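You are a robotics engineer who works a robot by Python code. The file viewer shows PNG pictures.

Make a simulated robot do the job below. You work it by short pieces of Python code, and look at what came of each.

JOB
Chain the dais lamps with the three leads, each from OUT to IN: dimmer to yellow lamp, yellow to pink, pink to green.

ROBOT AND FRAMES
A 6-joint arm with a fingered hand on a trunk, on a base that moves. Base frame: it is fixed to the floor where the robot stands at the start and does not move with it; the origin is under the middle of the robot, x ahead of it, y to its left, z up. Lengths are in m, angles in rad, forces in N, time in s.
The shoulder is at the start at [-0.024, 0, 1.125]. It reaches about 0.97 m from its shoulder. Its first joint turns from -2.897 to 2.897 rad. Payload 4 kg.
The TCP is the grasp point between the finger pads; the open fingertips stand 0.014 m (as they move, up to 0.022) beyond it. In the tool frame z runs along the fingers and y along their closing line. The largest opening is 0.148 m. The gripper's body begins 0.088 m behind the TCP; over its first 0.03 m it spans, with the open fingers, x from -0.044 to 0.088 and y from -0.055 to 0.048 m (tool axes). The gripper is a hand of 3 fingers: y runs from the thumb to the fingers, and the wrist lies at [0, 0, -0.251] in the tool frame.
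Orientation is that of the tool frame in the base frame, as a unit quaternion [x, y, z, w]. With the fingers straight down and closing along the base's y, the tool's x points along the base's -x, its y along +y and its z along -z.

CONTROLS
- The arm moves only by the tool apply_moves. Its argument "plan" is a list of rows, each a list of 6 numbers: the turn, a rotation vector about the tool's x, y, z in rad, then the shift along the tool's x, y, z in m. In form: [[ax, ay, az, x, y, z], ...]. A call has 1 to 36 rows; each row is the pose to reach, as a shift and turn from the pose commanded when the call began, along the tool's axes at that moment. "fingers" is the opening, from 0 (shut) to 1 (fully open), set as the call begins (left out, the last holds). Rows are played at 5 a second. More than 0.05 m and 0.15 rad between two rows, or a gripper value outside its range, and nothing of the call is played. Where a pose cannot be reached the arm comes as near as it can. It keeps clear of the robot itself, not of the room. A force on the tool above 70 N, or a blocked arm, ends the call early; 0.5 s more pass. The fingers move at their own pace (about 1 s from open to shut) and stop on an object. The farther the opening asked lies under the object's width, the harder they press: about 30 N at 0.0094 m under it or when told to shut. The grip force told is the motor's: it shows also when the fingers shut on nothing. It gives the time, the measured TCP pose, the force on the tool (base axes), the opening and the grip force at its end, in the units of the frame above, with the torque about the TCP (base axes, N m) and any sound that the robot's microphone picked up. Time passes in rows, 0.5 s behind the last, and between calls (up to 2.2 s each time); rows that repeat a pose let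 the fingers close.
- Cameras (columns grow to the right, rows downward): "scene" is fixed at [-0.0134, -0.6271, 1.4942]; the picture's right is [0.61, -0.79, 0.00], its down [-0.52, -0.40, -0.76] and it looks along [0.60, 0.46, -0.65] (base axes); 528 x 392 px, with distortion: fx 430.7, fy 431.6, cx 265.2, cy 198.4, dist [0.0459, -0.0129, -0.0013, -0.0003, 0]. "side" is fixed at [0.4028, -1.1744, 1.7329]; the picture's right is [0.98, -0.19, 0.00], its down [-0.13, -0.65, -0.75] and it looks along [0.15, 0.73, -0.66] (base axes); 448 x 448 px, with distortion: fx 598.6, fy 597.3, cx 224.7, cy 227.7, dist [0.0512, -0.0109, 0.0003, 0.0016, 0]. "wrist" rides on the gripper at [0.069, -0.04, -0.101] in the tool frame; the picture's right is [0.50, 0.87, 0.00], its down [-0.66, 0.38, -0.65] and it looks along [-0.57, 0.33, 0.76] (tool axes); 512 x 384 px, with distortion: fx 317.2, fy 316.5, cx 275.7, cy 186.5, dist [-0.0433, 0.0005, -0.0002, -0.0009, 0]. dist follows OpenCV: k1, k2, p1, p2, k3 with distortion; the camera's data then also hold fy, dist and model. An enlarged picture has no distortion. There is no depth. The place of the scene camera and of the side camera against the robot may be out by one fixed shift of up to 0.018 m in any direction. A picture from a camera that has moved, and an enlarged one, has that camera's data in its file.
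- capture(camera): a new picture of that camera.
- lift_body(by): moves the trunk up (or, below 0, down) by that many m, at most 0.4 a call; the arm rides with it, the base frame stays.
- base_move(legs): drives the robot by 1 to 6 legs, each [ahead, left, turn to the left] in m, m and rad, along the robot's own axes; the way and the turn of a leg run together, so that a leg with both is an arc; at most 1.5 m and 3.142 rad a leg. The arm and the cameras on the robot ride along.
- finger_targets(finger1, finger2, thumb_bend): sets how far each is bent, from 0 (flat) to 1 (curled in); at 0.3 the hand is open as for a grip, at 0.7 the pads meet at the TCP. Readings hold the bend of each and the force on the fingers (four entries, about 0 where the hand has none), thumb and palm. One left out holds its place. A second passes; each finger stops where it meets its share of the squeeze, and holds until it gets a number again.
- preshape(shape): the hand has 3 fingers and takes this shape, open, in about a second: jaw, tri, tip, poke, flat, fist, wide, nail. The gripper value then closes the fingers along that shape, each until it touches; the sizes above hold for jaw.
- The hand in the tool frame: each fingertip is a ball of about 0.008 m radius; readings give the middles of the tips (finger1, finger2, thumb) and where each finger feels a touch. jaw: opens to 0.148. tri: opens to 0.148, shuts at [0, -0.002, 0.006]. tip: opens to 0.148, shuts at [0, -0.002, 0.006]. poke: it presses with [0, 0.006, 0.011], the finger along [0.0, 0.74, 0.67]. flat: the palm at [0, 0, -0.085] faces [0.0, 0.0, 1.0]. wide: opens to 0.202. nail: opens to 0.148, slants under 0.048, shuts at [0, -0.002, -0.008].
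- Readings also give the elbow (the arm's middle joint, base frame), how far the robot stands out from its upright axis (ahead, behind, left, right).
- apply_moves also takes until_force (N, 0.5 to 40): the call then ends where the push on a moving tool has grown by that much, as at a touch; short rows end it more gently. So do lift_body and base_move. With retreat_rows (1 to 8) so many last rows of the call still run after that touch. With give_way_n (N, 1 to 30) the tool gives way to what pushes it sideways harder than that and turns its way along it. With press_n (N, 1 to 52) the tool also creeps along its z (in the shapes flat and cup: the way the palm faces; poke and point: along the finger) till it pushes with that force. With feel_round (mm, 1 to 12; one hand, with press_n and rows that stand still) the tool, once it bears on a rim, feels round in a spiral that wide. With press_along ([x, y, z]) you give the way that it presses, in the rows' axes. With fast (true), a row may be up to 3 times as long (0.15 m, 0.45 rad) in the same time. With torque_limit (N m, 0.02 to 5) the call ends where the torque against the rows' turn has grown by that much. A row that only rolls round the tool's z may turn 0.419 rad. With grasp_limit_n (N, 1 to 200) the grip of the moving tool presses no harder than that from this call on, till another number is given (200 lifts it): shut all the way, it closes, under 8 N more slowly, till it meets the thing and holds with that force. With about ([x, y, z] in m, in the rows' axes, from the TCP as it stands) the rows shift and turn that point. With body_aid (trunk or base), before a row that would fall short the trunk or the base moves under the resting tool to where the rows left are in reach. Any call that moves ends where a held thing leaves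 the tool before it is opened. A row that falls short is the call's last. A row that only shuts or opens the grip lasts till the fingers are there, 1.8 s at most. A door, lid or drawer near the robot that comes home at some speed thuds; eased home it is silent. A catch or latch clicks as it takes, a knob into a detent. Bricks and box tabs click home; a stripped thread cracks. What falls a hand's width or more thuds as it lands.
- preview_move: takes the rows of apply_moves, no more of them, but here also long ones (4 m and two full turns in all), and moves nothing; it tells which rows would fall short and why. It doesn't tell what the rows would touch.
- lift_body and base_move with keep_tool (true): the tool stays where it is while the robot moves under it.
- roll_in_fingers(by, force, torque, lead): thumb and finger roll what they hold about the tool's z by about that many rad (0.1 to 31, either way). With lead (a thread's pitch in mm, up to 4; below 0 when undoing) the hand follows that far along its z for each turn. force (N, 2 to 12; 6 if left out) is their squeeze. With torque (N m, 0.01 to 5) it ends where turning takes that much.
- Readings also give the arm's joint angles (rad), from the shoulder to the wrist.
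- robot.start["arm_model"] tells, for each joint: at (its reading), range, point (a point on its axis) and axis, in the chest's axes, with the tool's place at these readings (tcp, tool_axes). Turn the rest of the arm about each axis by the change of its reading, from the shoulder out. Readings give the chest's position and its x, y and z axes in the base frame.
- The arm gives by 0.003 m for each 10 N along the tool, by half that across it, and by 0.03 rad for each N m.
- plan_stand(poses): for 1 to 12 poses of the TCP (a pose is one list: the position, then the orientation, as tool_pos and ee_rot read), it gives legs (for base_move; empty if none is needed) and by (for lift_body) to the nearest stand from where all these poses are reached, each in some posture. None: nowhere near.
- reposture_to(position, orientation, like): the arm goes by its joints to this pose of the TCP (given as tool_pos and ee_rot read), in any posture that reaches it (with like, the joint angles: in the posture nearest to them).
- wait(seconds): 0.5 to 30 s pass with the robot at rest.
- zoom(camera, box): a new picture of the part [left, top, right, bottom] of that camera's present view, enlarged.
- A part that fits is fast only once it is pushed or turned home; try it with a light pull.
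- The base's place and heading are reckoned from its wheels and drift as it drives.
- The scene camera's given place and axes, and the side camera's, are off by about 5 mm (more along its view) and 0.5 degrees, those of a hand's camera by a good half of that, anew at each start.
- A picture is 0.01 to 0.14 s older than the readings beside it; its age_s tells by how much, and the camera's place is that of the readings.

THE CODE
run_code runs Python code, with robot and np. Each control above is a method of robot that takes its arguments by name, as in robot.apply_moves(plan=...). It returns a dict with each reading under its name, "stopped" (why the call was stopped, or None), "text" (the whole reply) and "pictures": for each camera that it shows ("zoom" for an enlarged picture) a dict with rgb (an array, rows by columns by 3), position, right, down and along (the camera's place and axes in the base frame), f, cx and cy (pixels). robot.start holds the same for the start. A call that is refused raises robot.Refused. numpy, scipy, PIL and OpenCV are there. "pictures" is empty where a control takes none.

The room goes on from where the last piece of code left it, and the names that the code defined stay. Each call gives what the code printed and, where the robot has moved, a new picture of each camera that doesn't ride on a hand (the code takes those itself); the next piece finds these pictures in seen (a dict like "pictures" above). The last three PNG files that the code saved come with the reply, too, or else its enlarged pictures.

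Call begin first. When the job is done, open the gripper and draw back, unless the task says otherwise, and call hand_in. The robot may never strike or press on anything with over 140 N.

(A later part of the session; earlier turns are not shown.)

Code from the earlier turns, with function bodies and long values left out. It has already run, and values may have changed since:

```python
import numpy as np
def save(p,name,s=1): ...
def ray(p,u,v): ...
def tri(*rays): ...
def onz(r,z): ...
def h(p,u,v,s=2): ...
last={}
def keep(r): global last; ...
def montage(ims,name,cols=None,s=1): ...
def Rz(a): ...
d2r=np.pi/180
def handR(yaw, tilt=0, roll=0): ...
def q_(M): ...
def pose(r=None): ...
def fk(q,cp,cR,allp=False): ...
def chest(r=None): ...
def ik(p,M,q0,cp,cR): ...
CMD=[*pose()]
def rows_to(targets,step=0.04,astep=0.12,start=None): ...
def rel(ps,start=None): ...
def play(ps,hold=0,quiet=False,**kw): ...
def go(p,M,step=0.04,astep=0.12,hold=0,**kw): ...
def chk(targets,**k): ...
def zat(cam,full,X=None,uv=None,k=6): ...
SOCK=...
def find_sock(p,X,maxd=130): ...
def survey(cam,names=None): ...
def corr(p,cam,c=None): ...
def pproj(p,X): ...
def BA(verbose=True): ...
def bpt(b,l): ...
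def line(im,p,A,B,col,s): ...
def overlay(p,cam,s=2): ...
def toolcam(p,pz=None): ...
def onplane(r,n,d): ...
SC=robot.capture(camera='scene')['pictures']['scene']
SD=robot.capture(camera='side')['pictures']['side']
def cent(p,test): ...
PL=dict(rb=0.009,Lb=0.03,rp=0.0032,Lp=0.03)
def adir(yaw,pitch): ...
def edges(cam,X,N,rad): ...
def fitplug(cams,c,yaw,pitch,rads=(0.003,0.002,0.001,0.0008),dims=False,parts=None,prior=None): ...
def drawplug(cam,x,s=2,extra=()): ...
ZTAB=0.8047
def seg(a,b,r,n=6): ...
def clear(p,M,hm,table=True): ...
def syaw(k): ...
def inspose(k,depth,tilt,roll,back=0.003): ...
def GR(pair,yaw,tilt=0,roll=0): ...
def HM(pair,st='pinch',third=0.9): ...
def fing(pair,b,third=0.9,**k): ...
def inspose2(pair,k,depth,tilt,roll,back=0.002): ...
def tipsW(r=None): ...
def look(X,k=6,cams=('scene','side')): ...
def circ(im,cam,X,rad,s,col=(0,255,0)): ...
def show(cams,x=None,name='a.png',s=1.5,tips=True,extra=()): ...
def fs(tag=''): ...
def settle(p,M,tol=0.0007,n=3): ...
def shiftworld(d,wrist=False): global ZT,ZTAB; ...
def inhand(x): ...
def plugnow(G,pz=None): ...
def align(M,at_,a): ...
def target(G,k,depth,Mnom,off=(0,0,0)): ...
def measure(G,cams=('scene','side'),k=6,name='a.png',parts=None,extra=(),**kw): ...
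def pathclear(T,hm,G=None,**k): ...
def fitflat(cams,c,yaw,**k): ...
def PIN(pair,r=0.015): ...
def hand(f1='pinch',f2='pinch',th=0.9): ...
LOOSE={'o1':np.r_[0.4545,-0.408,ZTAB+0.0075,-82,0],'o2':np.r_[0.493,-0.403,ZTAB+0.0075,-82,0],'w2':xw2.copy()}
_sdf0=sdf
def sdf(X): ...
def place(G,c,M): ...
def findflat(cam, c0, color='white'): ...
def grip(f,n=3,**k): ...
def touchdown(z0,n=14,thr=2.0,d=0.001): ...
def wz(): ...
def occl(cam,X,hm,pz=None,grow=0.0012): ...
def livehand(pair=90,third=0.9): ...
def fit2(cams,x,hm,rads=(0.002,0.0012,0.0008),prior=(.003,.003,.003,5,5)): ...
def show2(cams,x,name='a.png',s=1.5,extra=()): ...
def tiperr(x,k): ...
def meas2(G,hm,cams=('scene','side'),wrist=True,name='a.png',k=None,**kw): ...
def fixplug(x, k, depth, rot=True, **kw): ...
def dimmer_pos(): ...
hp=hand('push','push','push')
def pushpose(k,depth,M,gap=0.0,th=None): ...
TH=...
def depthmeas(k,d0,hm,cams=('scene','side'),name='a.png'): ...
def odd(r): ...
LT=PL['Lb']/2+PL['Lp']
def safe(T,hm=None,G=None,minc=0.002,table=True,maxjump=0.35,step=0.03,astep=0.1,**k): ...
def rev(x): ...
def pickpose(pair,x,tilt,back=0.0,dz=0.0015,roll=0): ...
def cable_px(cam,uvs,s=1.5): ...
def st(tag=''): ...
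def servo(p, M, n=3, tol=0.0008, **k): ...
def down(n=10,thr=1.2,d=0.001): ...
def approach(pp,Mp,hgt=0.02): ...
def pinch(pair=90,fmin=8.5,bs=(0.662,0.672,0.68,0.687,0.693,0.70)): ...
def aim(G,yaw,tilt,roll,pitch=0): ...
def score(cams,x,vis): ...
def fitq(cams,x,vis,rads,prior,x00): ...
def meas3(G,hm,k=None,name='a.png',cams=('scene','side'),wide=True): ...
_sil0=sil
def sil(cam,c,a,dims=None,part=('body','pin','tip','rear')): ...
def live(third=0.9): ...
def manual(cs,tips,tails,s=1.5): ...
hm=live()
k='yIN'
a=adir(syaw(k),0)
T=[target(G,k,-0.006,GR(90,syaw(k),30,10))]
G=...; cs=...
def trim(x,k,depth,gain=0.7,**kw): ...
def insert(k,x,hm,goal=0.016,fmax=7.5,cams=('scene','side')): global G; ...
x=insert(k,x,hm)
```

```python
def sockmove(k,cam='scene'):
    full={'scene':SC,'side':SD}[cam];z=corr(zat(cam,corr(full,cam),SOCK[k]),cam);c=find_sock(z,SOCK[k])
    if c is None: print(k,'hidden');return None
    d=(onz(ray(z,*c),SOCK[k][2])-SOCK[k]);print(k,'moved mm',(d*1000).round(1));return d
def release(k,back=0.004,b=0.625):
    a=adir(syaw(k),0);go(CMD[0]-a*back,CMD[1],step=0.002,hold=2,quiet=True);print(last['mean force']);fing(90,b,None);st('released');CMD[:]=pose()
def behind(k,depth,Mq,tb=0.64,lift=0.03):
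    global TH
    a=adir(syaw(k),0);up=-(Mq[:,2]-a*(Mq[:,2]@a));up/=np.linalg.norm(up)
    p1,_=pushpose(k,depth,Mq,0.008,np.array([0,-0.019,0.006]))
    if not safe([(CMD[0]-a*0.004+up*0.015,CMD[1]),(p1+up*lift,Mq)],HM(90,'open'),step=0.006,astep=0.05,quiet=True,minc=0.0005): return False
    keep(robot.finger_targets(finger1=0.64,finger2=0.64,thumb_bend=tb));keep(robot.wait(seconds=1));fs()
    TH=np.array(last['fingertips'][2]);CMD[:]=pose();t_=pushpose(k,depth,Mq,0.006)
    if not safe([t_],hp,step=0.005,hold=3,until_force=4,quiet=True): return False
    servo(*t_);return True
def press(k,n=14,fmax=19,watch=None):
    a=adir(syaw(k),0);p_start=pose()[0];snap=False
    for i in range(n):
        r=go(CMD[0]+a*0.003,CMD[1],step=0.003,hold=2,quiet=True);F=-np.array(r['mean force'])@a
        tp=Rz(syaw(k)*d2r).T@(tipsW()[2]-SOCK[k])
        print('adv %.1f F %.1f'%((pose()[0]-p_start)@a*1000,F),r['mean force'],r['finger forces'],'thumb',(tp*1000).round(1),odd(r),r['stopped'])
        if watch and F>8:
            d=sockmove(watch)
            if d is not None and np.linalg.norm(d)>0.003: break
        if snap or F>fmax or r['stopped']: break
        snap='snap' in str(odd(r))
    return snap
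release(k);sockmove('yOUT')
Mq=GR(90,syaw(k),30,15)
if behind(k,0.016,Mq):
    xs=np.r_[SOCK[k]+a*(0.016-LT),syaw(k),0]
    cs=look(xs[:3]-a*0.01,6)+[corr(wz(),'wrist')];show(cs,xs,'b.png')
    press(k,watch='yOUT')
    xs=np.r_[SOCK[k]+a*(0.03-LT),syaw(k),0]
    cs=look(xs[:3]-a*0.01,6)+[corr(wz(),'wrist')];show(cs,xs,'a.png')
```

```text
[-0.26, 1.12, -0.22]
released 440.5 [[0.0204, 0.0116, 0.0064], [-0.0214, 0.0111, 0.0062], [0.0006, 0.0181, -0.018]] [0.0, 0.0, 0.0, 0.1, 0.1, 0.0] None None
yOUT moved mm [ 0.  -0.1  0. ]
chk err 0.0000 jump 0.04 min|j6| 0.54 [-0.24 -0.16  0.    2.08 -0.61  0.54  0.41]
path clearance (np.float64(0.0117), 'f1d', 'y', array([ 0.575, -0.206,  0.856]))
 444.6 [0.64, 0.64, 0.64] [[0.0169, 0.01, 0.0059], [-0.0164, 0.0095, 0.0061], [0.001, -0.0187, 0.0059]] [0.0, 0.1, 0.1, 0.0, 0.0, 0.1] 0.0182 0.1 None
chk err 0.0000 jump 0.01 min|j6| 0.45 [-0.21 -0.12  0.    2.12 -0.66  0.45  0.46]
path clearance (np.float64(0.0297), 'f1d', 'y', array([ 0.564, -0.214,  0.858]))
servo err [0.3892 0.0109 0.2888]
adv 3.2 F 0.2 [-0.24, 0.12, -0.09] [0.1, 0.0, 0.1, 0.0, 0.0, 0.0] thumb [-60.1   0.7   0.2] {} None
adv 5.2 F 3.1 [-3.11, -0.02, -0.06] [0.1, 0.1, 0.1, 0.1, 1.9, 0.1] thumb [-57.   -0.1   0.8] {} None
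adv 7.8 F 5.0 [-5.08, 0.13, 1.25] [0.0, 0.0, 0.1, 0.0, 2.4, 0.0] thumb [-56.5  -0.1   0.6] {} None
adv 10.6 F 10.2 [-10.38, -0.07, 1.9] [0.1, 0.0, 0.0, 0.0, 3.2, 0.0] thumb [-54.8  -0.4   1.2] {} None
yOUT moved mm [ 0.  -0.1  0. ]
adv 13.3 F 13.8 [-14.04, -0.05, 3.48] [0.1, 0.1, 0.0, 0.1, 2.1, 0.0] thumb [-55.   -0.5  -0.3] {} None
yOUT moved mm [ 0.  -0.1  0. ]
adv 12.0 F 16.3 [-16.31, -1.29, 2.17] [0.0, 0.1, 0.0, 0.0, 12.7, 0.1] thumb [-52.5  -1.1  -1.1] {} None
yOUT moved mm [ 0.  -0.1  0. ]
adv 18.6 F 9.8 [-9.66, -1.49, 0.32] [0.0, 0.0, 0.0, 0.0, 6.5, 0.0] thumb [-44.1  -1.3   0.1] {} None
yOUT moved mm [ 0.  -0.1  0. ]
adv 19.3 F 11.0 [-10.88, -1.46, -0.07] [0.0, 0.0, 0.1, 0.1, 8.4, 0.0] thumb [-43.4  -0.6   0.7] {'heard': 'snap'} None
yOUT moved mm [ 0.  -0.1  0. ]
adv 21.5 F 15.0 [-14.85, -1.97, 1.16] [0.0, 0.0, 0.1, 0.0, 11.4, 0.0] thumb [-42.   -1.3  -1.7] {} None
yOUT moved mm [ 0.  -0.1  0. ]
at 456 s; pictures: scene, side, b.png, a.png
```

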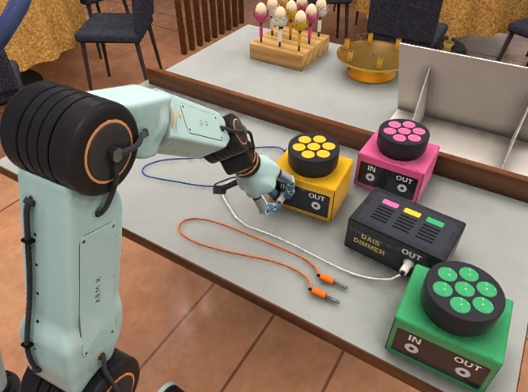

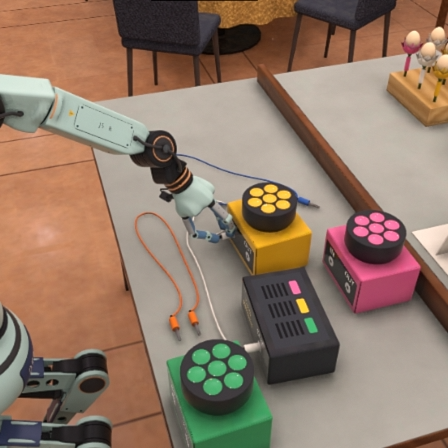

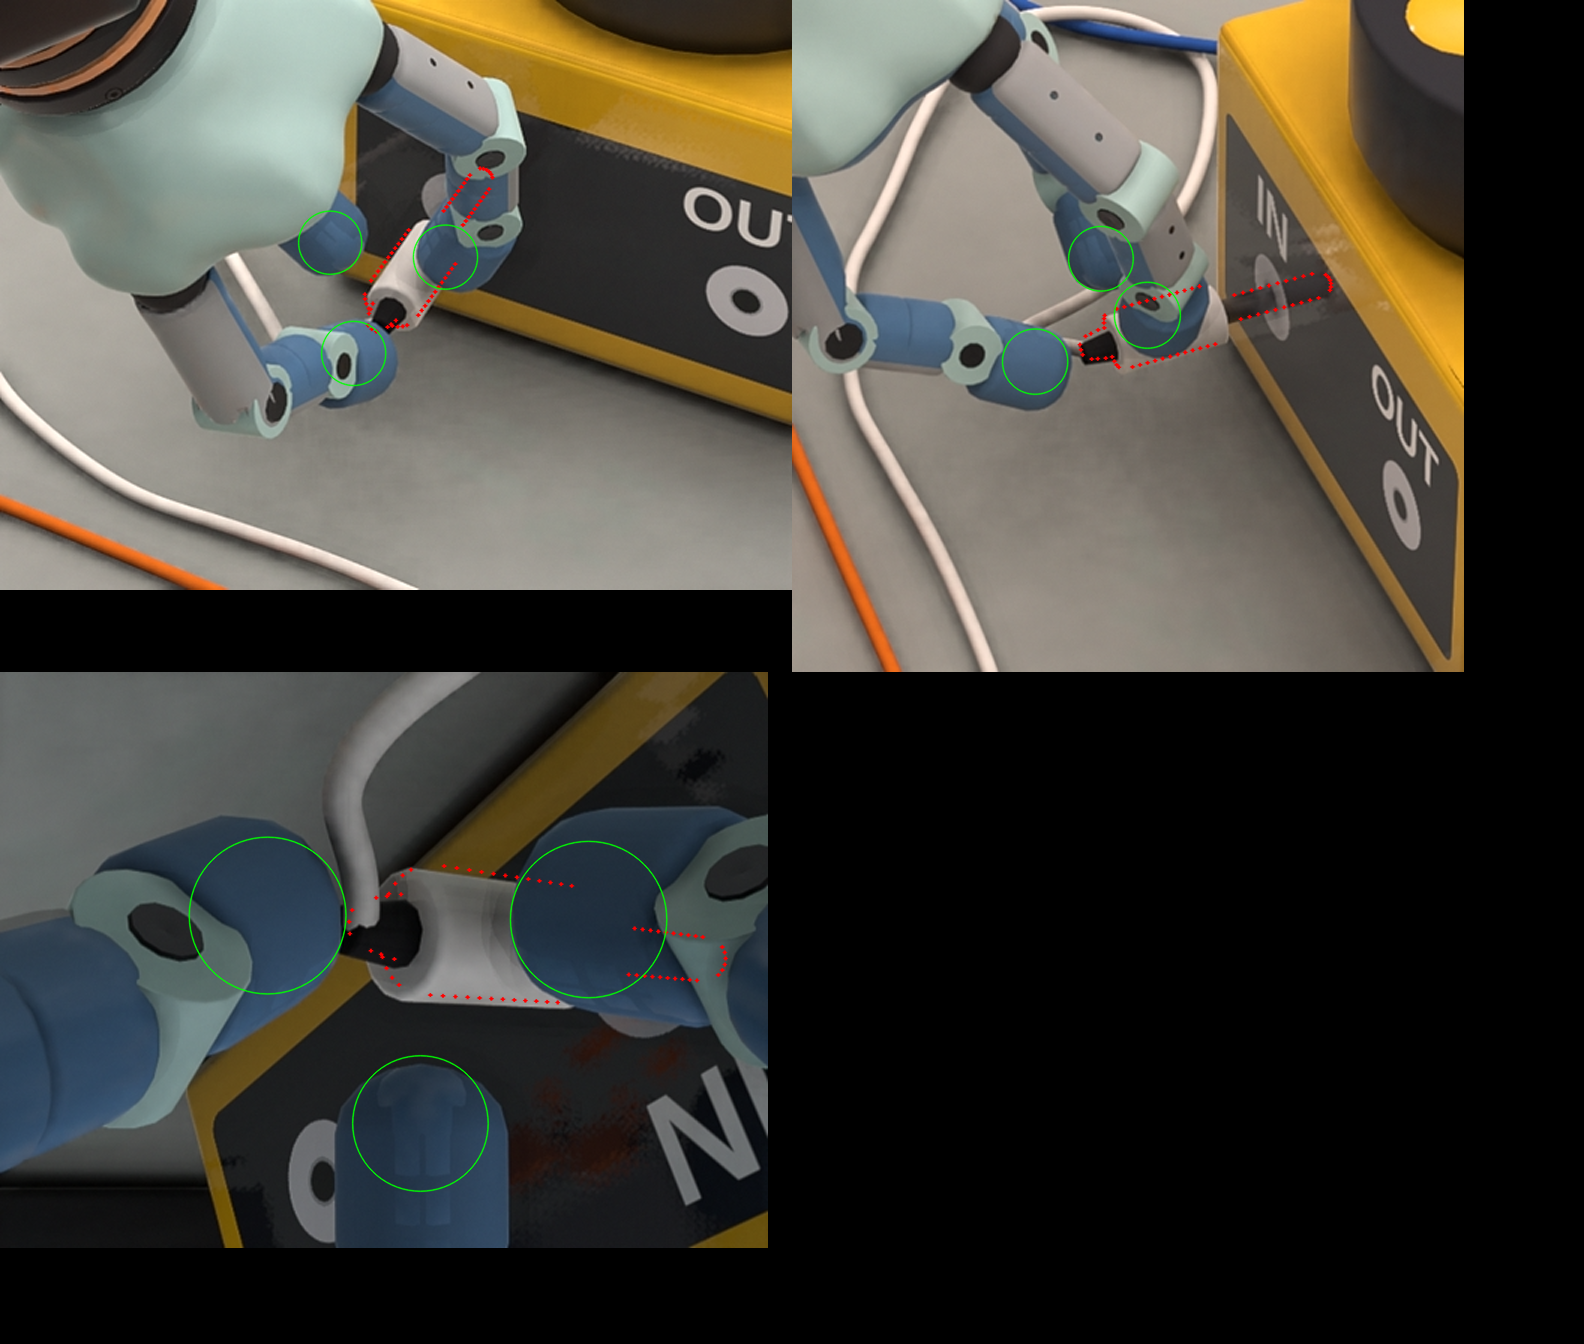

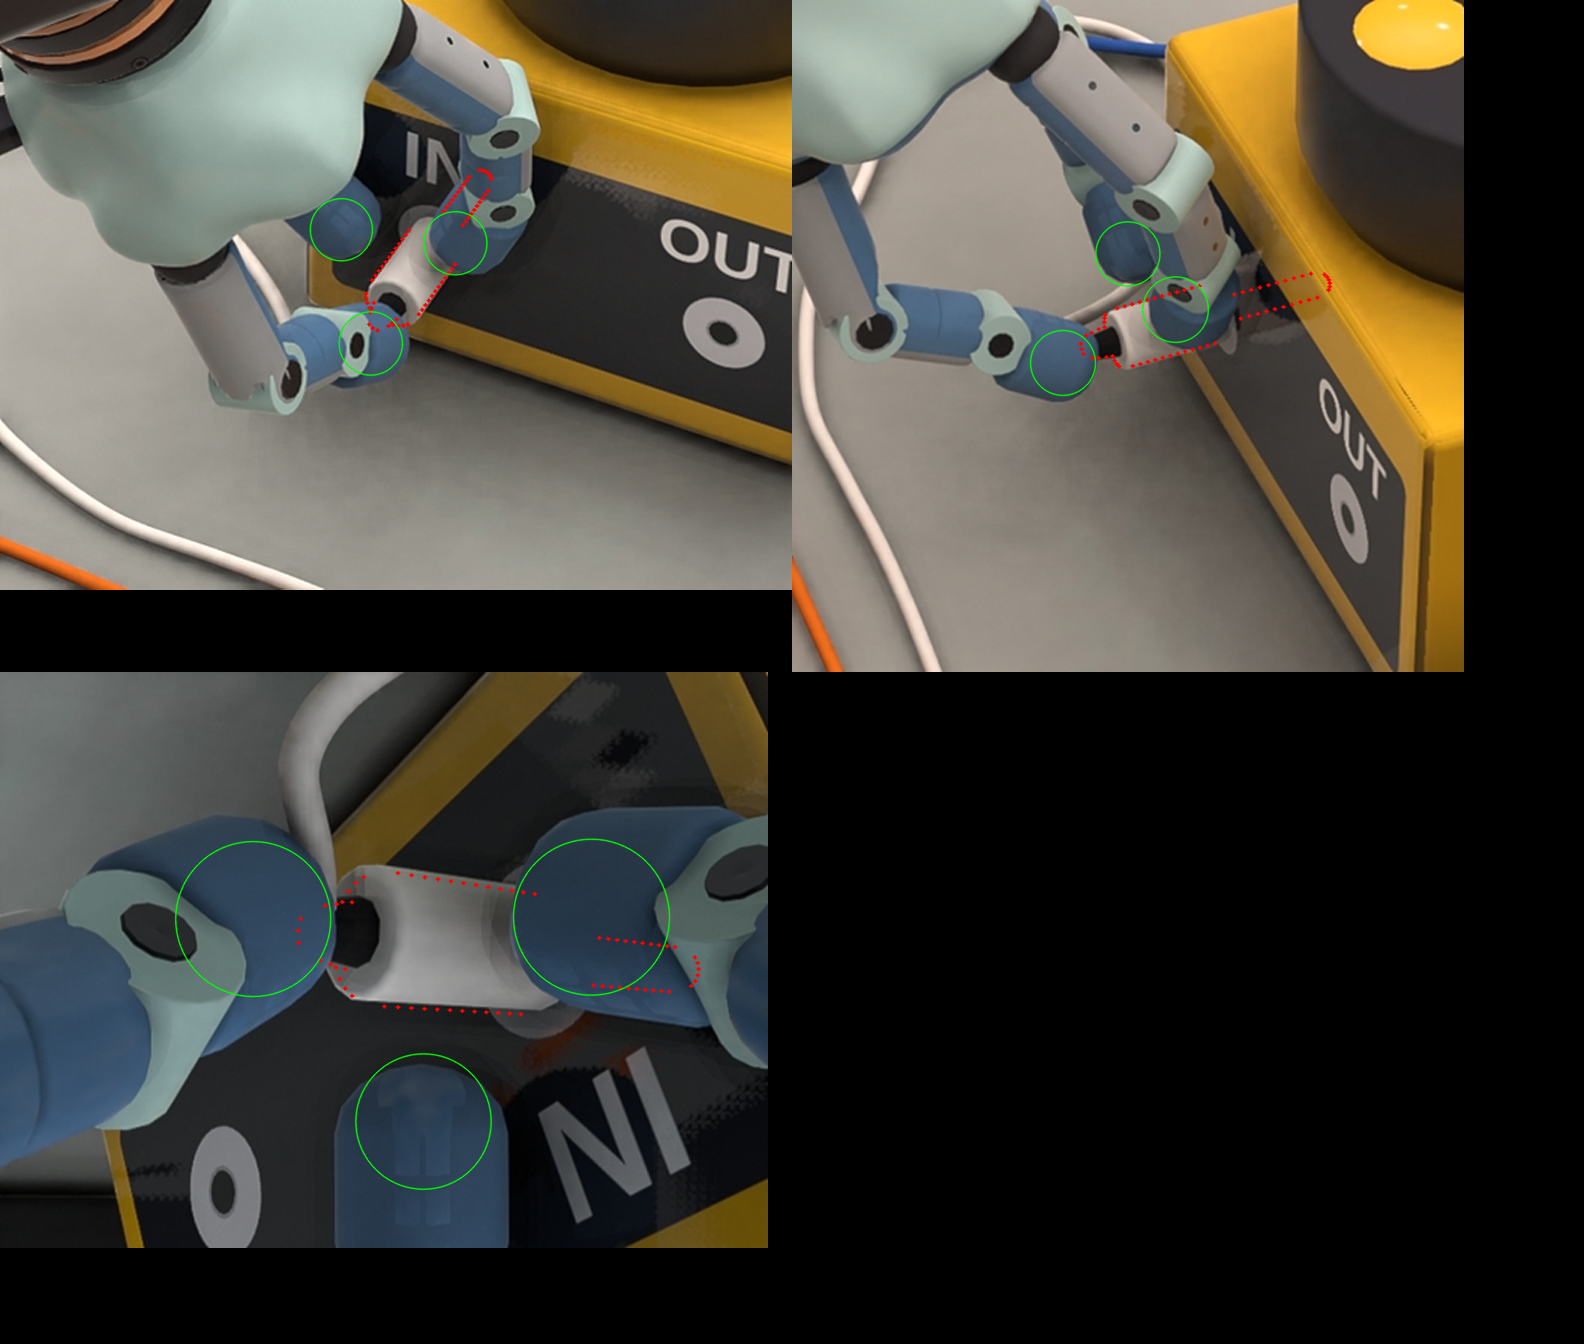

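```python
def leave(k,M):
    a=adir(syaw(k),0);up=-(M[:,2]-a*(M[:,2]@a));up/=np.linalg.norm(up)
    go(CMD[0]-a*0.022,CMD[1],step=0.004,hold=1,quiet=True);CMD[:]=pose()
    return safe([(CMD[0]+up*0.05,CMD[1])],hp,step=0.012,quiet=True)
leave(k,Mq);LOOSE['w2']=np.r_[SOCK[k]+a*(0.03-LT),syaw(k),0]
safe([(np.array([0.47,-0.15,0.98]),GR(90,0,5,5))],hp,step=0.015,astep=0.06)
cs=look([0.475,-0.41,0.81],5)
xo1=fitflat(cs,LOOSE['o1'][:3],-82,rads=(0.005,0.004,0.003,0.002,0.001));xo2=fitflat(cs,LOOSE['o2'][:3],-82,rads=(0.005,0.004,0.003,0.002,0.001))
LOOSE['o1']=xo1;LOOSE['o2']=xo2
show(cs,xo2,'a.png',tips=False)
G0=lambda t:(np.array([0,0.007,0.009]),adir(0,0)@handR(0,t,0))
for tilt in(15,20,25,30):
    for roll in(-18,-22,-26,-30):
        M=GR(90,syaw('pIN'),tilt,roll)
        print(tilt,roll,[clear(*target(G0(tilt),'pIN',d,M),HM(90))[0:3] for d in(-0.005,0.016)],'push',[clear(*pushpose('pIN',d,M),hp) for d in(0.01,0.034)])
```

```text
chk err 0.0000 jump 0.03 min|j6| 0.48 [-0.26 -0.16  0.    2.02 -0.58  0.59  0.39]
path clearance (np.float64(0.0239), 'f1d', 'y', array([ 0.57 , -0.21 ,  0.863]))
chk err 0.0000 jump 0.09 min|j6| 0.68 [-0.39 -0.17  0.    1.7  -0.21  1.34  0.42]
path clearance (np.float64(0.027), 'f1d', 'y', array([ 0.564, -0.197,  0.909]))
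t 461.5 pos [0.4695, -0.151, 0.9811] q [0.705, 0.707, -0.002, 0.062] F [0.8, -0.3, -0.1] T [0.0, -0.04, 0.01] w 0.0114 ff 0.1 stop None
   joint angles [-0.389, -0.161, 0.0, 1.688, -0.211, 1.353, 0.417]
plug c [ 0.4532 -0.4094  0.8087] yaw -81.8 pitch 0.0 inl 123/134 []
plug c [ 0.4923 -0.4037  0.8087] yaw -81.5 pitch 0.0 inl 125/133 []
15 -18 [(np.float64(0.0007), 'cam', 'yh'), (np.float64(-0.0026), 'cam', 'yh')] push [(np.float64(0.0012), 'cam', 'yh'), (np.float64(0.0005), 'f2p', 'p')]
15 -22 [(np.float64(0.0065), 'thp', 'd'), (np.float64(0.006), 'cam', 'yh')] push [(np.float64(0.0053), 'thp', 'd'), (np.float64(0.0005), 'f2p', 'p')]
15 -26 [(np.float64(0.0028), 'thp', 'd'), (np.float64(0.0043), 'thp', 'd')] push [(np.float64(0.0016), 'thp', 'd'), (np.float64(0.0005), 'f2p', 'p')]
15 -30 [(np.float64(-0.0008), 'thp', 'd'), (np.float64(0.0007), 'thp', 'd')] push [(np.float64(-0.0021), 'thp', 'd'), (np.float64(-0.0004), 'thp', 'd')]
20 -18 [(np.float64(0.0009), 'cam', 'yh'), (np.float64(-0.0048), 'cam', 'yh')] push [(np.float64(0.0001), 'cam', 'yh'), (np.float64(-0.0022), 'cam', 'yh')]
20 -22 [(np.float64(0.0066), 'thp', 'd'), (np.float64(0.0029), 'cam', 'yh')] push [(np.float64(0.0052), 'thp', 'd'), (np.float64(0.0037), 'f2d', 'p')]
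20 -26 [(np.float64(0.0028), 'thp', 'd'), (np.float64(0.004), 'thp', 'd')] push [(np.float64(0.0019), 'thp', 'd'), (np.float64(0.0037), 'thp', 'd')]
20 -30 [(np.float64(-0.001), 'thp', 'd'), (np.float64(0.0001), 'thp', 'd')] push [(np.float64(-0.0012), 'thp', 'd'), (np.float64(0.0002), 'thp', 'd')]
25 -18 [(np.float64(0.0022), 'cam', 'yh'), (np.float64(-0.0057), 'cam', 'yh')] push [(np.float64(0.0008), 'cam', 'yh'), (np.float64(-0.0044), 'cam', 'yh')]
25 -22 [(np.float64(0.0056), 'thp', 'd'), (np.float64(0.0014), 'cam', 'yh')] push [(np.float64(0.0049), 'thp', 'd'), (np.float64(0.0034), 'cam', 'yh')]
25 -26 [(np.float64(0.0021), 'thp', 'd'), (np.float64(0.0036), 'thp', 'd')] push [(np.float64(0.0011), 'thp', 'd'), (np.float64(0.0026), 'thp', 'd')]
25 -30 [(np.float64(-0.0014), 'thp', 'd'), (np.float64(0.0001), 'thp', 'd')] push [(np.float64(-0.0027), 'thp', 'd'), (np.float64(-0.0012), 'thp', 'd')]
30 -18 [(np.float64(0.0027), 'f1p', 'y'), (np.float64(-0.0061), 'cam', 'yh')] push [(np.float64(0.0022), 'cam', 'yh'), (np.float64(-0.0054), 'cam', 'yh')]
30 -22 [(np.float64(0.0027), 'f2p', 'd'), (np.float64(0.0003), 'cam', 'yh')] push [(np.float64(0.0044), 'thp', 'd'), (np.float64(0.0019), 'cam', 'yh')]
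30 -26 [(np.float64(-0.0005), 'f2p', 'd'), (np.float64(0.0026), 'palm', 'd')] push [(np.float64(0.0009), 'thp', 'd'), (np.float64(0.0027), 'thp', 'd')]
30 -30 [(np.float64(-0.0026), 'f2p', 'd'), (np.float64(-0.0016), 'palm', 'd')] push [(np.float64(-0.0023), 'thp', 'd'), (np.float64(-0.0006), 'thp', 'd')]
at 462 s; pictures: scene, side, a.png
```

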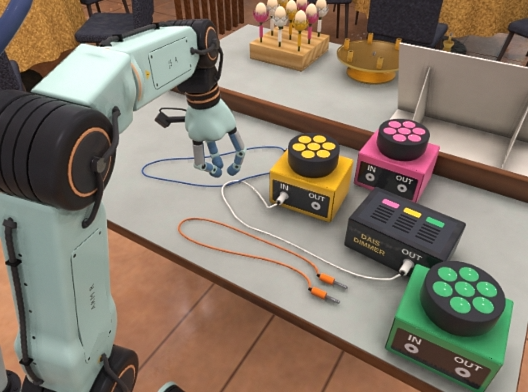

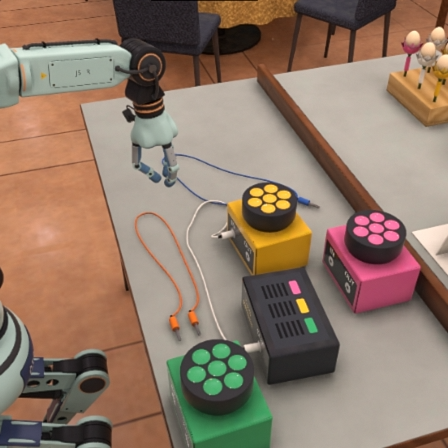

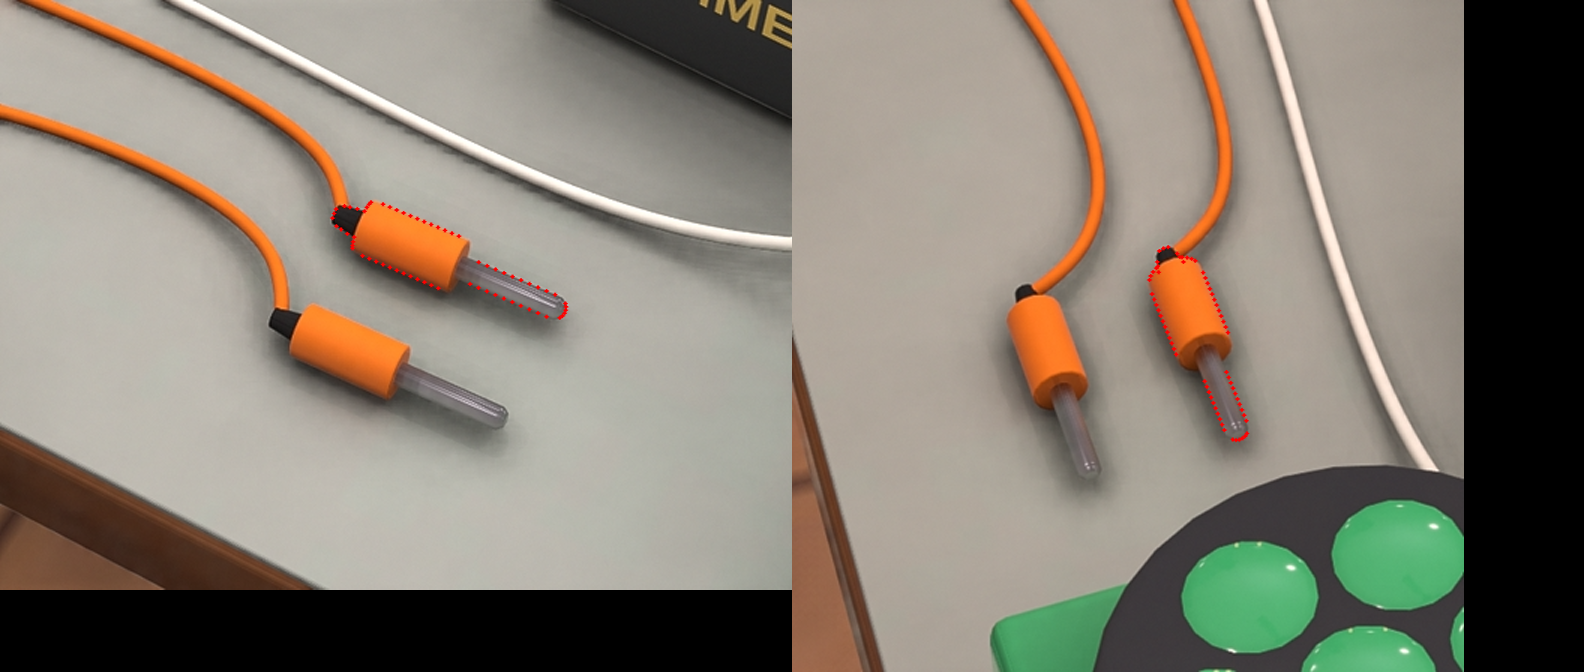

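```python
def pick(x,tilt,back=0.0005,third=0.88,via=(),fmin=9.5,name='b.png',op=0.62):
    global G
    grip(0.23);fing(90,op,third);keep(robot.wait(seconds=1));CMD[:]=pose()
    pp,Mp=pickpose(90,x,tilt,back=back,dz=0.001)
    print('pick clearance',clear(pp,Mp,HM(90,'open',third if third==1.0 else 0.9),False))
    T=list(via)+[(pp+[0,0,0.06],Mp)]
    if chk(T+[(pp,Mp)],step=0.02,astep=0.08)[1]>0.35: print('jump');return False
    if not safe(T,HM(90,'open'),step=0.02,astep=0.08,quiet=True): return False
    approach(pp,Mp);fing(90,0.648,None);W0=[wz()];down();pinch(fmin=fmin);W0.append(wz())
    go(CMD[0]+[0,0,0.010],CMD[1],step=0.002,hold=1,quiet=True);st('lift');W0.append(wz());montage(W0,name,3)
    if last['stopped'] or not last.get('touch') or None in last['touch'][:2]: return False
    t=np.array(last['touch'][:2]);tp=np.array(last['fingertips'][:2]);a0=Mp.T@adir(x[3],0);n0=np.array([0,-a0[2],a0[1]])
    print('contact offset mm (out +)',((t-tp)@n0*1000).round(1))
    d=t[0]-t[1];d/=np.linalg.norm(d);a1=a0-d*(a0@d);G=(t.mean(0)+a0*back,a1/np.linalg.norm(a1));return True
o2=LOOSE.pop('o2')
ok=pick(xo2,28,via=[(np.array([0.48,-0.33,0.95]),GR(90,-60,15))])
if ok: hm=live();x,cs=meas3(G,hm);G=inhand(x);print(G)
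```

```text
pick clearance (np.float64(0.0013), 'f2d', 'o1')
chk err 0.0000 jump 0.11 min|j6| 0.83 [ 0.08  0.02  0.    2.05 -0.64  0.83  1.79]
chk err 0.0000 jump 0.11 min|j6| 0.97 [ 0.08 -0.06  0.    1.96 -0.56  0.97  1.67]
path clearance (np.float64(0.0493), 'f2d', 'o1', array([ 0.491, -0.394,  0.871]))
servo err [-0.2223  0.3064 -0.4772]
down 4 [0.8105 0.8098] [-0.2, 1.07, 3.22] [0.0, 2.5] [None, [-0.0179, 0.0053, 0.0149], None]
  b 0.662 [[0.019, 0.0108, 0.0051], [-0.0085, 0.0063, 0.0028]] [0.7, 1.6] F [0.5, -1.1, 0.8] [[0.0134, 0.0085, 0.005], [-0.0062, 0.0029, 0.0088], None]
  b 0.672 [[0.0201, 0.0036, 0.0039], [-0.0058, 0.0049, 0.0]] [5.7, 1.7] F [-1.4, 1.5, 4.2] [[0.0201, -0.0009, 0.0102], [0.0001, 0.005, 0.005], None]
  b 0.68 [[0.0146, -0.0003, 0.0037], [-0.0025, 0.0172, 0.002]] [6.4, 2.3] F [-2.2, -0.7, 6.1] [[0.0157, -0.0044, 0.0101], [0.0018, 0.013, 0.0066], None]
  b 0.687 [[0.0129, 0.0041, 0.0027], [-0.0027, 0.0059, -0.0003]] [5.4, 0.0] F [-0.7, 1.2, 5.5] [[0.0136, -0.002, 0.0124], None, None]
  b 0.693 [[0.0162, 0.0032, 0.0044], [-0.0072, 0.0045, 0.0056]] [4.9, 5.6] F [0.5, -0.4, 10.6] [[0.0167, -0.0033, 0.0126], [-0.0087, 0.0012, 0.0151], None]
STOP/short: stopped in row 1: the held thing left the tool; the commanded pose is now the measured one miss [-0.0001  0.0003  0.0025]
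time: 485.4
    eased [0.0, -0.9, -0.2] [0.2, 0.4]
  b 0.7 [[0.0073, 0.0047, 0.0062], [-0.0073, 0.0088, 0.0083]] [1.9, 1.5] F [-0.3, -1.1, 2.2] [[0.0055, 0.002, 0.0127], [-0.0062, 0.0059, 0.0143], None]
pinched 0.700 486.7 [[0.0073, 0.0047, 0.0062], [-0.0073, 0.0088, 0.0083], [0.0002, 0.0191, -0.0233]] [1.9, 1.5, 0.0, 0.0, 0.0, 0.0] [[0.0055, 0.002, 0.0127], [-0.0062, 0.0059, 0.0143], None] None
STOP/short: stopped in row 3: the held thing left the tool; the commanded pose is now the measured one miss [ 0.001   0.0008 -0.0088]
time: 487.8
lift 487.8 [[0.0084, 0.0032, 0.006], [-0.0074, 0.0039, 0.006], [0.0001, 0.0199, -0.0215]] [0.1, 0.1, 0.0, 0.0, 0.1, 0.0] None stopped in row 3: the held thing left the tool; the commanded pose is now the measured one
at 488 s; pictures: scene, side, b.png
```

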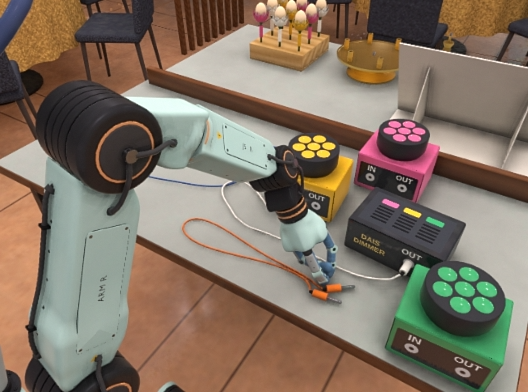

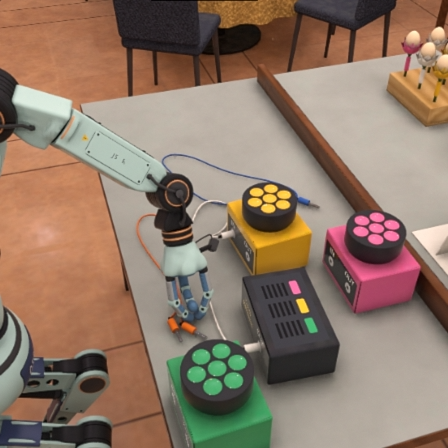

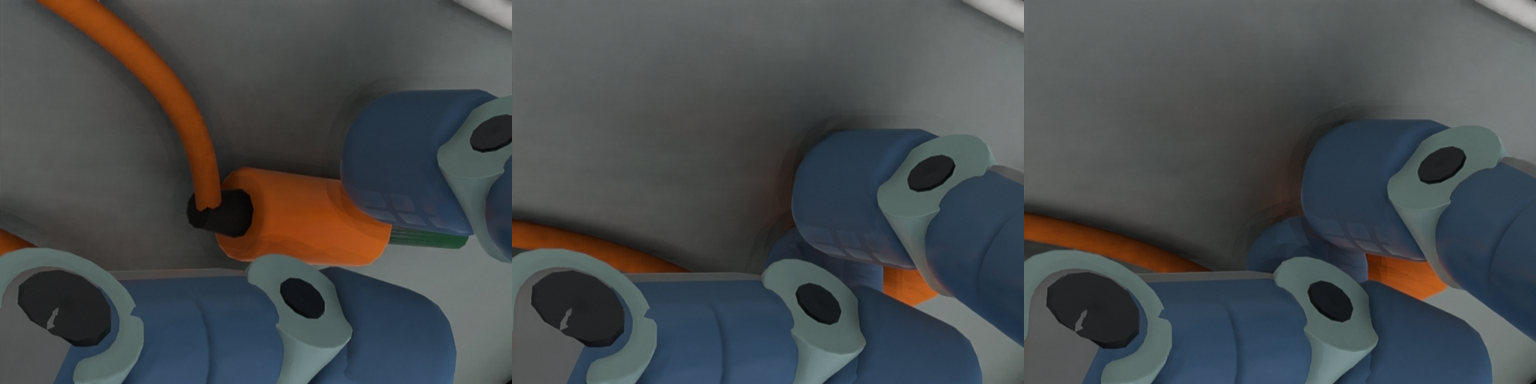

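```python
CMD[:]=pose();go(CMD[0]+[0,0,0.012],CMD[1],step=0.003,quiet=True);fing(90,0.62,None);st();CMD[:]=pose()
safe([(CMD[0]+[0,0.01,0.03],CMD[1]),(np.array([0.50,-0.28,0.97]),GR(90,-60,10))],None,step=0.015)
cs=look([0.475,-0.41,0.81],5);show(cs,None,'a.png',tips=False)
```

```text
490.4 [[0.0196, 0.0115, 0.0061], [-0.0199, 0.0119, 0.0045], [0.0001, 0.0195, -0.0215]] [0.1, 0.0, 0.0, 0.0, 0.0, 0.2] None None
chk err 0.0000 jump 0.07 min|j6| 0.89 [-0.02 -0.15  0.    1.69 -0.16  1.27  1.11]
t 493.7 pos [0.5006, -0.2806, 0.9695] q [0.962, 0.258, 0.025, 0.084] F [-0.1, 0.5, 0.0] T [0.02, 0.01, 0.01] w 0.0173 ff 0.1 stop None
   joint angles [-0.019, -0.145, 0.0, 1.688, -0.162, 1.272, 1.108]
at 494 s; pictures: scene, side, a.png
```

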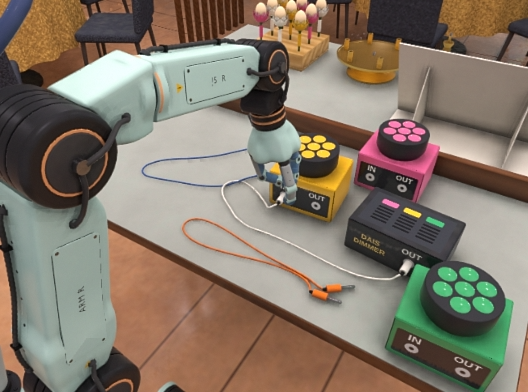

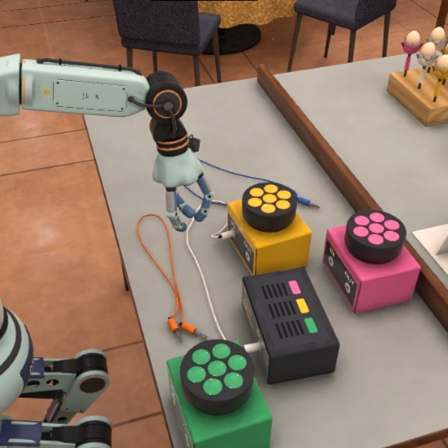

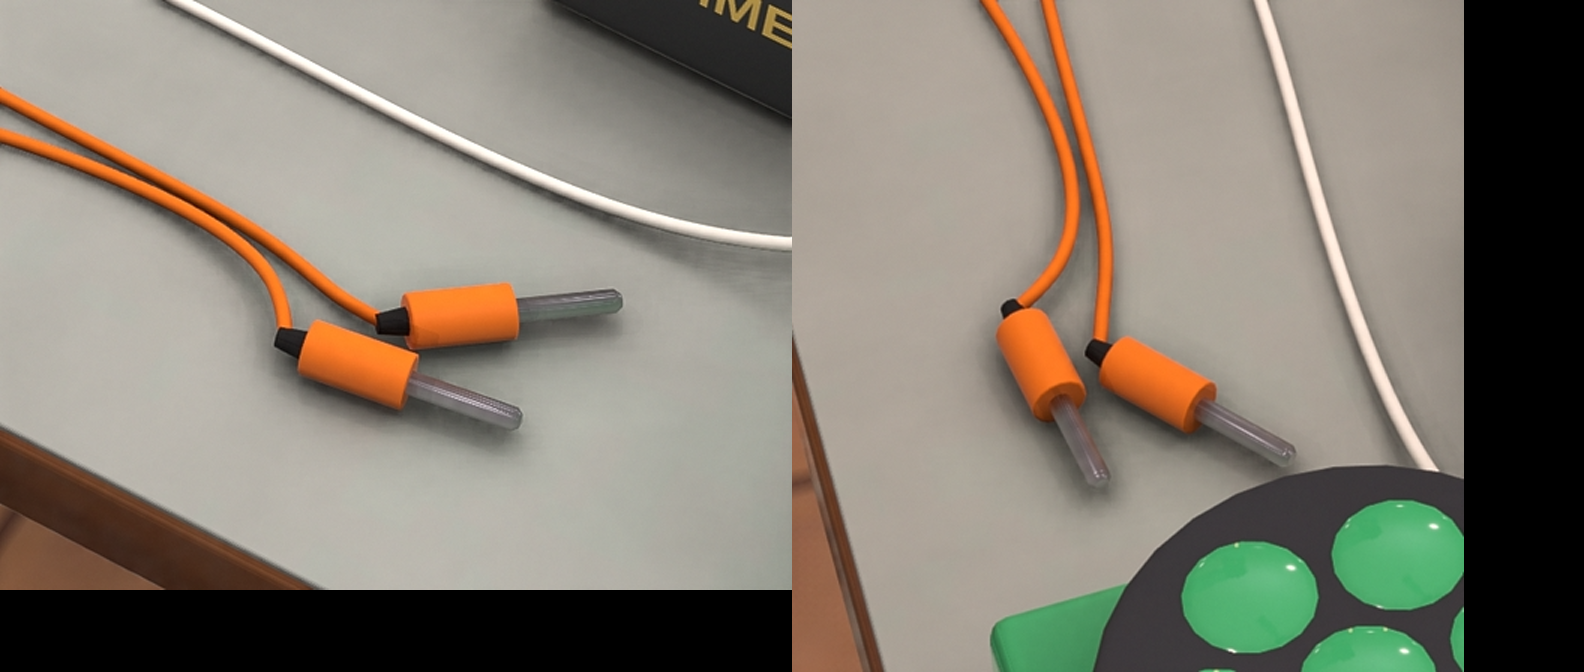

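```python
def flat_from(cs,cuv,tuv,i=0):
    ce=onz(h(cs[i],*cuv,1.5),ZTAB+0.0075);tp=onz(h(cs[i],*tuv,1.5),ZTAB+0.0075)
    return fitflat(cs,ce,np.degrees(np.arctan2(*(tp-ce)[1::-1])))
xo2=flat_from(cs,(461,315),(622,299));xo1=flat_from(cs,(357,364),(520,420));show(cs,xo2,'a.png',tips=False)
def sdf(X):
    o=_sdf0(X)
    for k,x in LOOSE.items():
        a=adir(*x[3:5]);s=(X-x[:3])@a
        t=np.clip(s,-0.010,0.010);d1=np.linalg.norm(X-x[:3]-t[:,None]*a,axis=1)-0.0078
        t=np.clip(s,-0.019,0.041);d2=np.linalg.norm(X-x[:3]-t[:,None]*a,axis=1)-0.0032;o[k]=np.minimum(d1,d2)
    return o
LOOSE['o1']=xo1
for back in(0,-0.002,-0.004):
    print(back,clear(*pickpose(90,xo2,28,back=back,dz=0.001),HM(90,'push'),False))
```

```text
plug c [ 0.4804 -0.426   0.8087] yaw -45.2 pitch 0.0 inl 130/134 []
plug c [ 0.451  -0.4133  0.8087] yaw -75.7 pitch 0.0 inl 131/133 []
0 (np.float64(-0.0004), 'f2d', 'o1')
-0.002 (np.float64(0.0005), 'f2d', 'o1')
-0.004 (np.float64(0.0013), 'f2d', 'o1')
at 494 s; pictures: a.png
```

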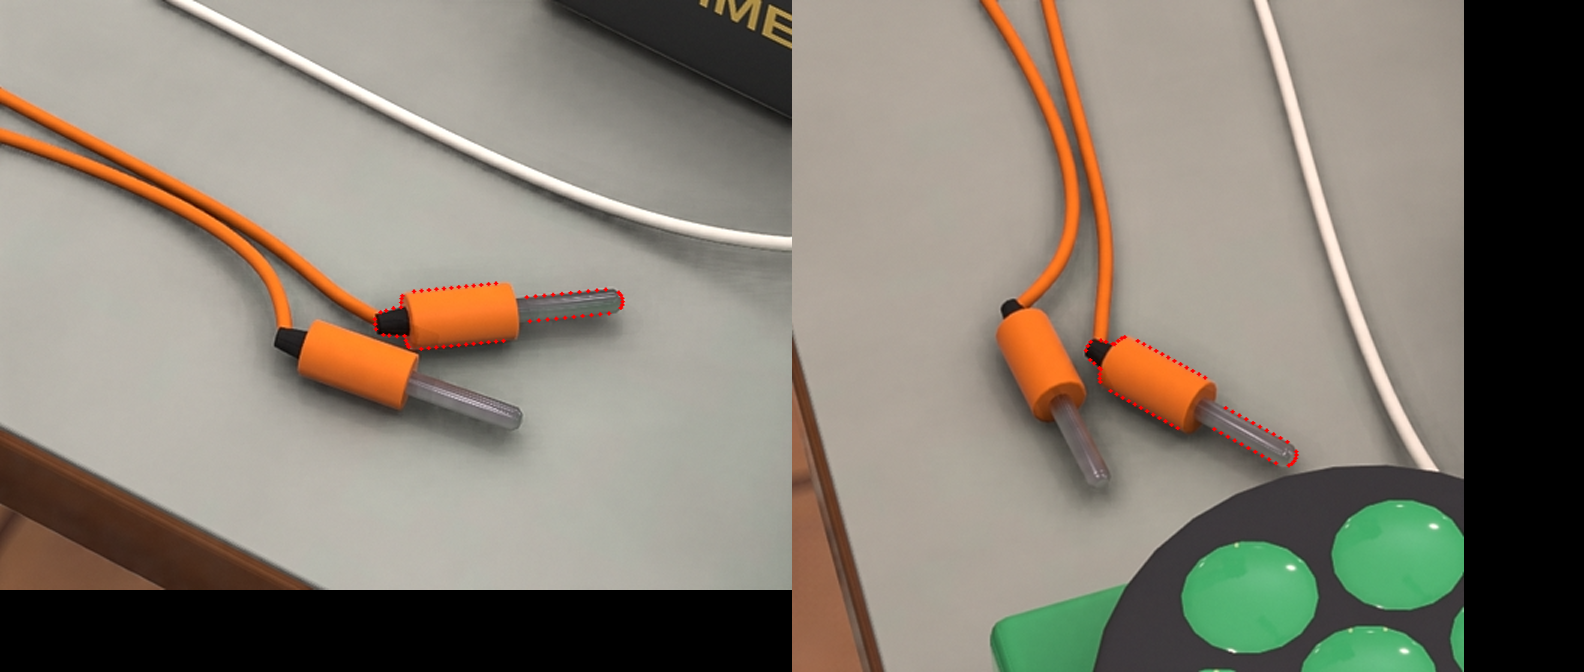

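```python
def hover_up(zc,gap=0.0015):
    for i in range(6):
        z=tipsW()[:2,2].min()
        if z>=zc+gap-0.0004 and sum(last['finger forces'])<0.8: break
        go(CMD[0]+[0,0,np.clip(zc+gap-z,0.0007,0.0015)],CMD[1],hold=2,quiet=True)
    print('raised',tipsW()[:2,2]-zc,last['finger forces'][:2])
def pinch(pair=90,fmin=9.0,bs=(0.662,0.676,0.688,0.695)):
    for b in bs:
        fing(pair,b,None);f=last['finger forces'][:2]
        print('  b',b,last['fingertips'][:2],f,'F',last['force'],last.get('touch'))
        if min(f)>fmin or (b>0.67 and min(f)<2): break
def pick(x,tilt,back=0.0005,third=0.88,via=(),fmin=9.5,name='b.png',op=0.62,left=0.0,gap=0.0015,reset=True):
    global G
    if reset: grip(0.23)
    fing(90,op,third);keep(robot.wait(seconds=1));CMD[:]=pose()
    pp,Mp=pickpose(90,x,tilt,back=back,dz=0.001);pp=pp+adir(x[3]+90,0)*left
    print('pick clearance',clear(pp,Mp,HM(90,'open',third if third==1.0 else 0.9),False))
    T=list(via)+[(pp+[0,0,0.06],Mp)]
    if chk(T+[(pp,Mp)],step=0.02,astep=0.08)[1]>0.35: print('jump');return False
    if not safe(T,HM(90,'open'),step=0.02,astep=0.08,quiet=True): return False
    approach(pp,Mp);fing(90,0.645,None);W0=[wz()];down(thr=0.9);zc=tipsW()[:2,2].min();hover_up(zc,gap)
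    fing(90,0.648,None);st();print(tipsW()[:2,2]-zc,(pose()[0]-pp)*1000)
    pinch(fmin=fmin);W0.append(wz())
    if min(last['finger forces'][:2])<4: montage(W0,name,3);return False
    go(CMD[0]+[0,0,0.010],CMD[1],step=0.002,hold=1,quiet=True);st('lift');W0.append(wz());montage(W0,name,3)
    if last['stopped'] or not last.get('touch') or None in last['touch'][:2]: return False
    t=np.array(last['touch'][:2]);tp=np.array(last['fingertips'][:2]);a0=Mp.T@adir(x[3],0);n0=np.array([0,-a0[2],a0[1]])
    print('contact offset mm (out +)',((t-tp)@n0*1000).round(1))
    d=t[0]-t[1];d/=np.linalg.norm(d);a1=a0-d*(a0@d);G=(t.mean(0)+a0*back,a1/np.linalg.norm(a1));return True
ok=pick(xo2,28,back=-0.002,op=0.638,left=0.0007)
if ok: hm=live();x,cs=meas3(G,hm);G=inhand(x);print(G)
```

```text
pick clearance (np.float64(-0.0009), 'f2d', 'o1')
chk err 0.0000 jump 0.09 min|j6| 0.38 [ 0.3  -0.13  0.    2.27 -0.46  0.38  0.91]
chk err 0.0000 jump 0.09 min|j6| 0.55 [ 0.31 -0.23  0.    2.18 -0.3   0.55  0.73]
path clearance (np.float64(0.052), 'f2d', 'o1', array([ 0.476, -0.42 ,  0.871]))
servo err [-0.5067 -0.191   0.0232]
down 4 [0.8105 0.8124] [0.0, 0.51, 2.17] [3.3, 0.1] [[0.0181, 0.0052, 0.0162], None, None]
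raised [0.0017 0.0023] [0.0, 0.0]
 509.4 [[0.0167, 0.0087, 0.006], [-0.0162, 0.0102, 0.0043], [0.0001, 0.0197, -0.0181]] [0.0, 0.1, 0.0, 0.0, 0.0, 0.0] None None
[0.0002 0.0024] [-0.0067  0.309   0.4232]
  b 0.662 [[0.0126, 0.0065, 0.006], [-0.0134, 0.0072, 0.0065]] [2.8, 4.9] F [0.8, -0.8, 2.2] [[0.0069, 0.0074, 0.0078], [-0.0114, 0.0052, 0.0115], None]
  b 0.676 [[0.0139, 0.0089, 0.0064], [-0.0172, 0.0094, 0.0074]] [0.0, 0.0] F [0.2, -0.2, -0.7] None
at 512 s; pictures: scene, side, b.png
```

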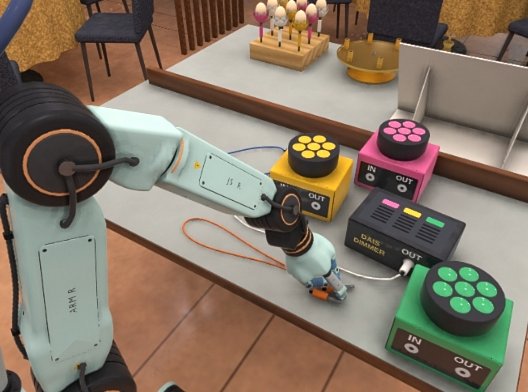

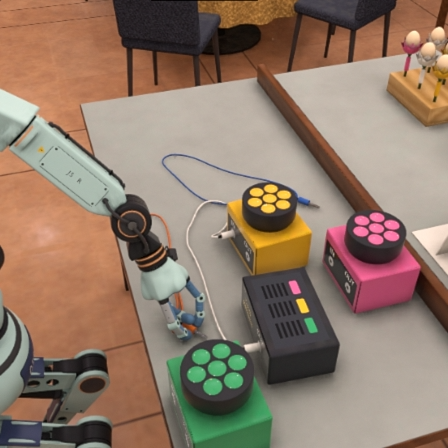

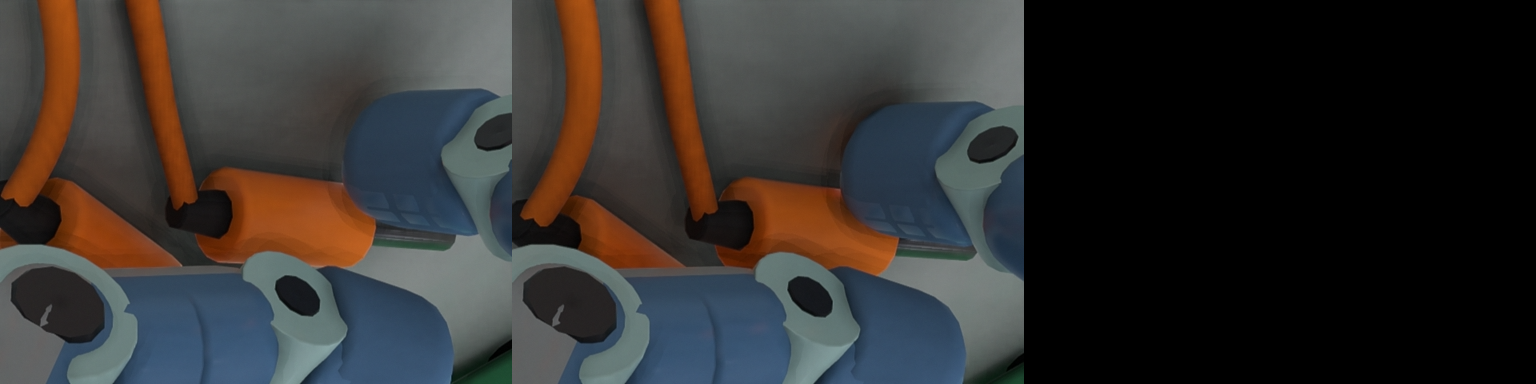

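```python
print(last['text'])
keep(robot.wait(seconds=1.5));st('wait');print(last['bend'])
fing(90,0.685,None);st('0.685');print(last['bend'],last['force'],tipsW()[:2,2])
keep(robot.wait(seconds=1.0));st('wait');print(last['bend'],last['force'])
save(wz(),'a.png',1.5)
```

```text
time: 512.0
tool_pos: [0.4753, -0.4197, 0.8125]
ee_rot: [0.897, 0.371, 0.091, 0.222]
force: [0.2, -0.2, -0.7]
mean force: [-1.1, 0.44, 3.08]
ft_torque: [0.0, -0.03, 0.02]
width: 0.0141
finger_force: 0.0
shape: fingers
bend: [0.65, 0.63, 0.89]
finger forces: [0.0, 0.0, 0.0, 0.1, 0.0, 0.0]
fingertips: [[0.0139, 0.0089, 0.0064], [-0.0172, 0.0094, 0.0074], [0.0001, 0.0197, -0.0181]]
joint angles: [0.295, -0.131, 0.0, 2.26, -0.45, 0.389, 0.902]
elbow: [0.1365, -0.2481, 1.2507]
trunk travel left (down, up): [-0.04, 0.277]
robot x, y, heading: [0.0788, -0.249, 0.006]
stands out: [0.443, 0.313, 0.353, 0.26]
chest position: [0.0304, -0.2501, 0.8916]
chest axes: [[0.971, 0.0028, -0.2393], [-0.0029, 1.0, 0.0], [0.2393, 0.0007, 0.971]]
wait 513.7 [[0.0129, 0.0052, 0.0068], [-0.0119, 0.0047, 0.007], [0.0001, 0.0197, -0.0181]] [6.5, 7.0, 0.0, 0.0, 0.1, 0.1] [[0.0093, 0.0038, 0.0089], [-0.0073, 0.0046, 0.0089], None] None
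[0.66, 0.67, 0.91]
0.685 514.5 [[0.0124, 0.0066, 0.0076], [-0.0137, 0.0072, 0.0069], [0.0, 0.0207, -0.0213]] [10.2, 9.3, 0.0, 0.0, 0.1, 0.0] [[0.007, 0.0056, 0.0073], [-0.0079, 0.0075, 0.0083], None] None
[0.66, 0.66, 0.89] [0.3, 0.5, 4.0] [0.81  0.811]
wait 515.5 [[0.0122, 0.0064, 0.0054], [-0.0116, 0.0056, 0.0064], [0.0001, 0.0189, -0.018]] [8.2, 9.0, 0.1, 0.1, 0.1, 0.0] [[0.0076, 0.0049, 0.0074], [-0.0076, 0.0045, 0.0083], None] None
[0.67, 0.67, 0.91] [0.6, -1.1, 5.0]
at 516 s; pictures: scene, side, a.png
```

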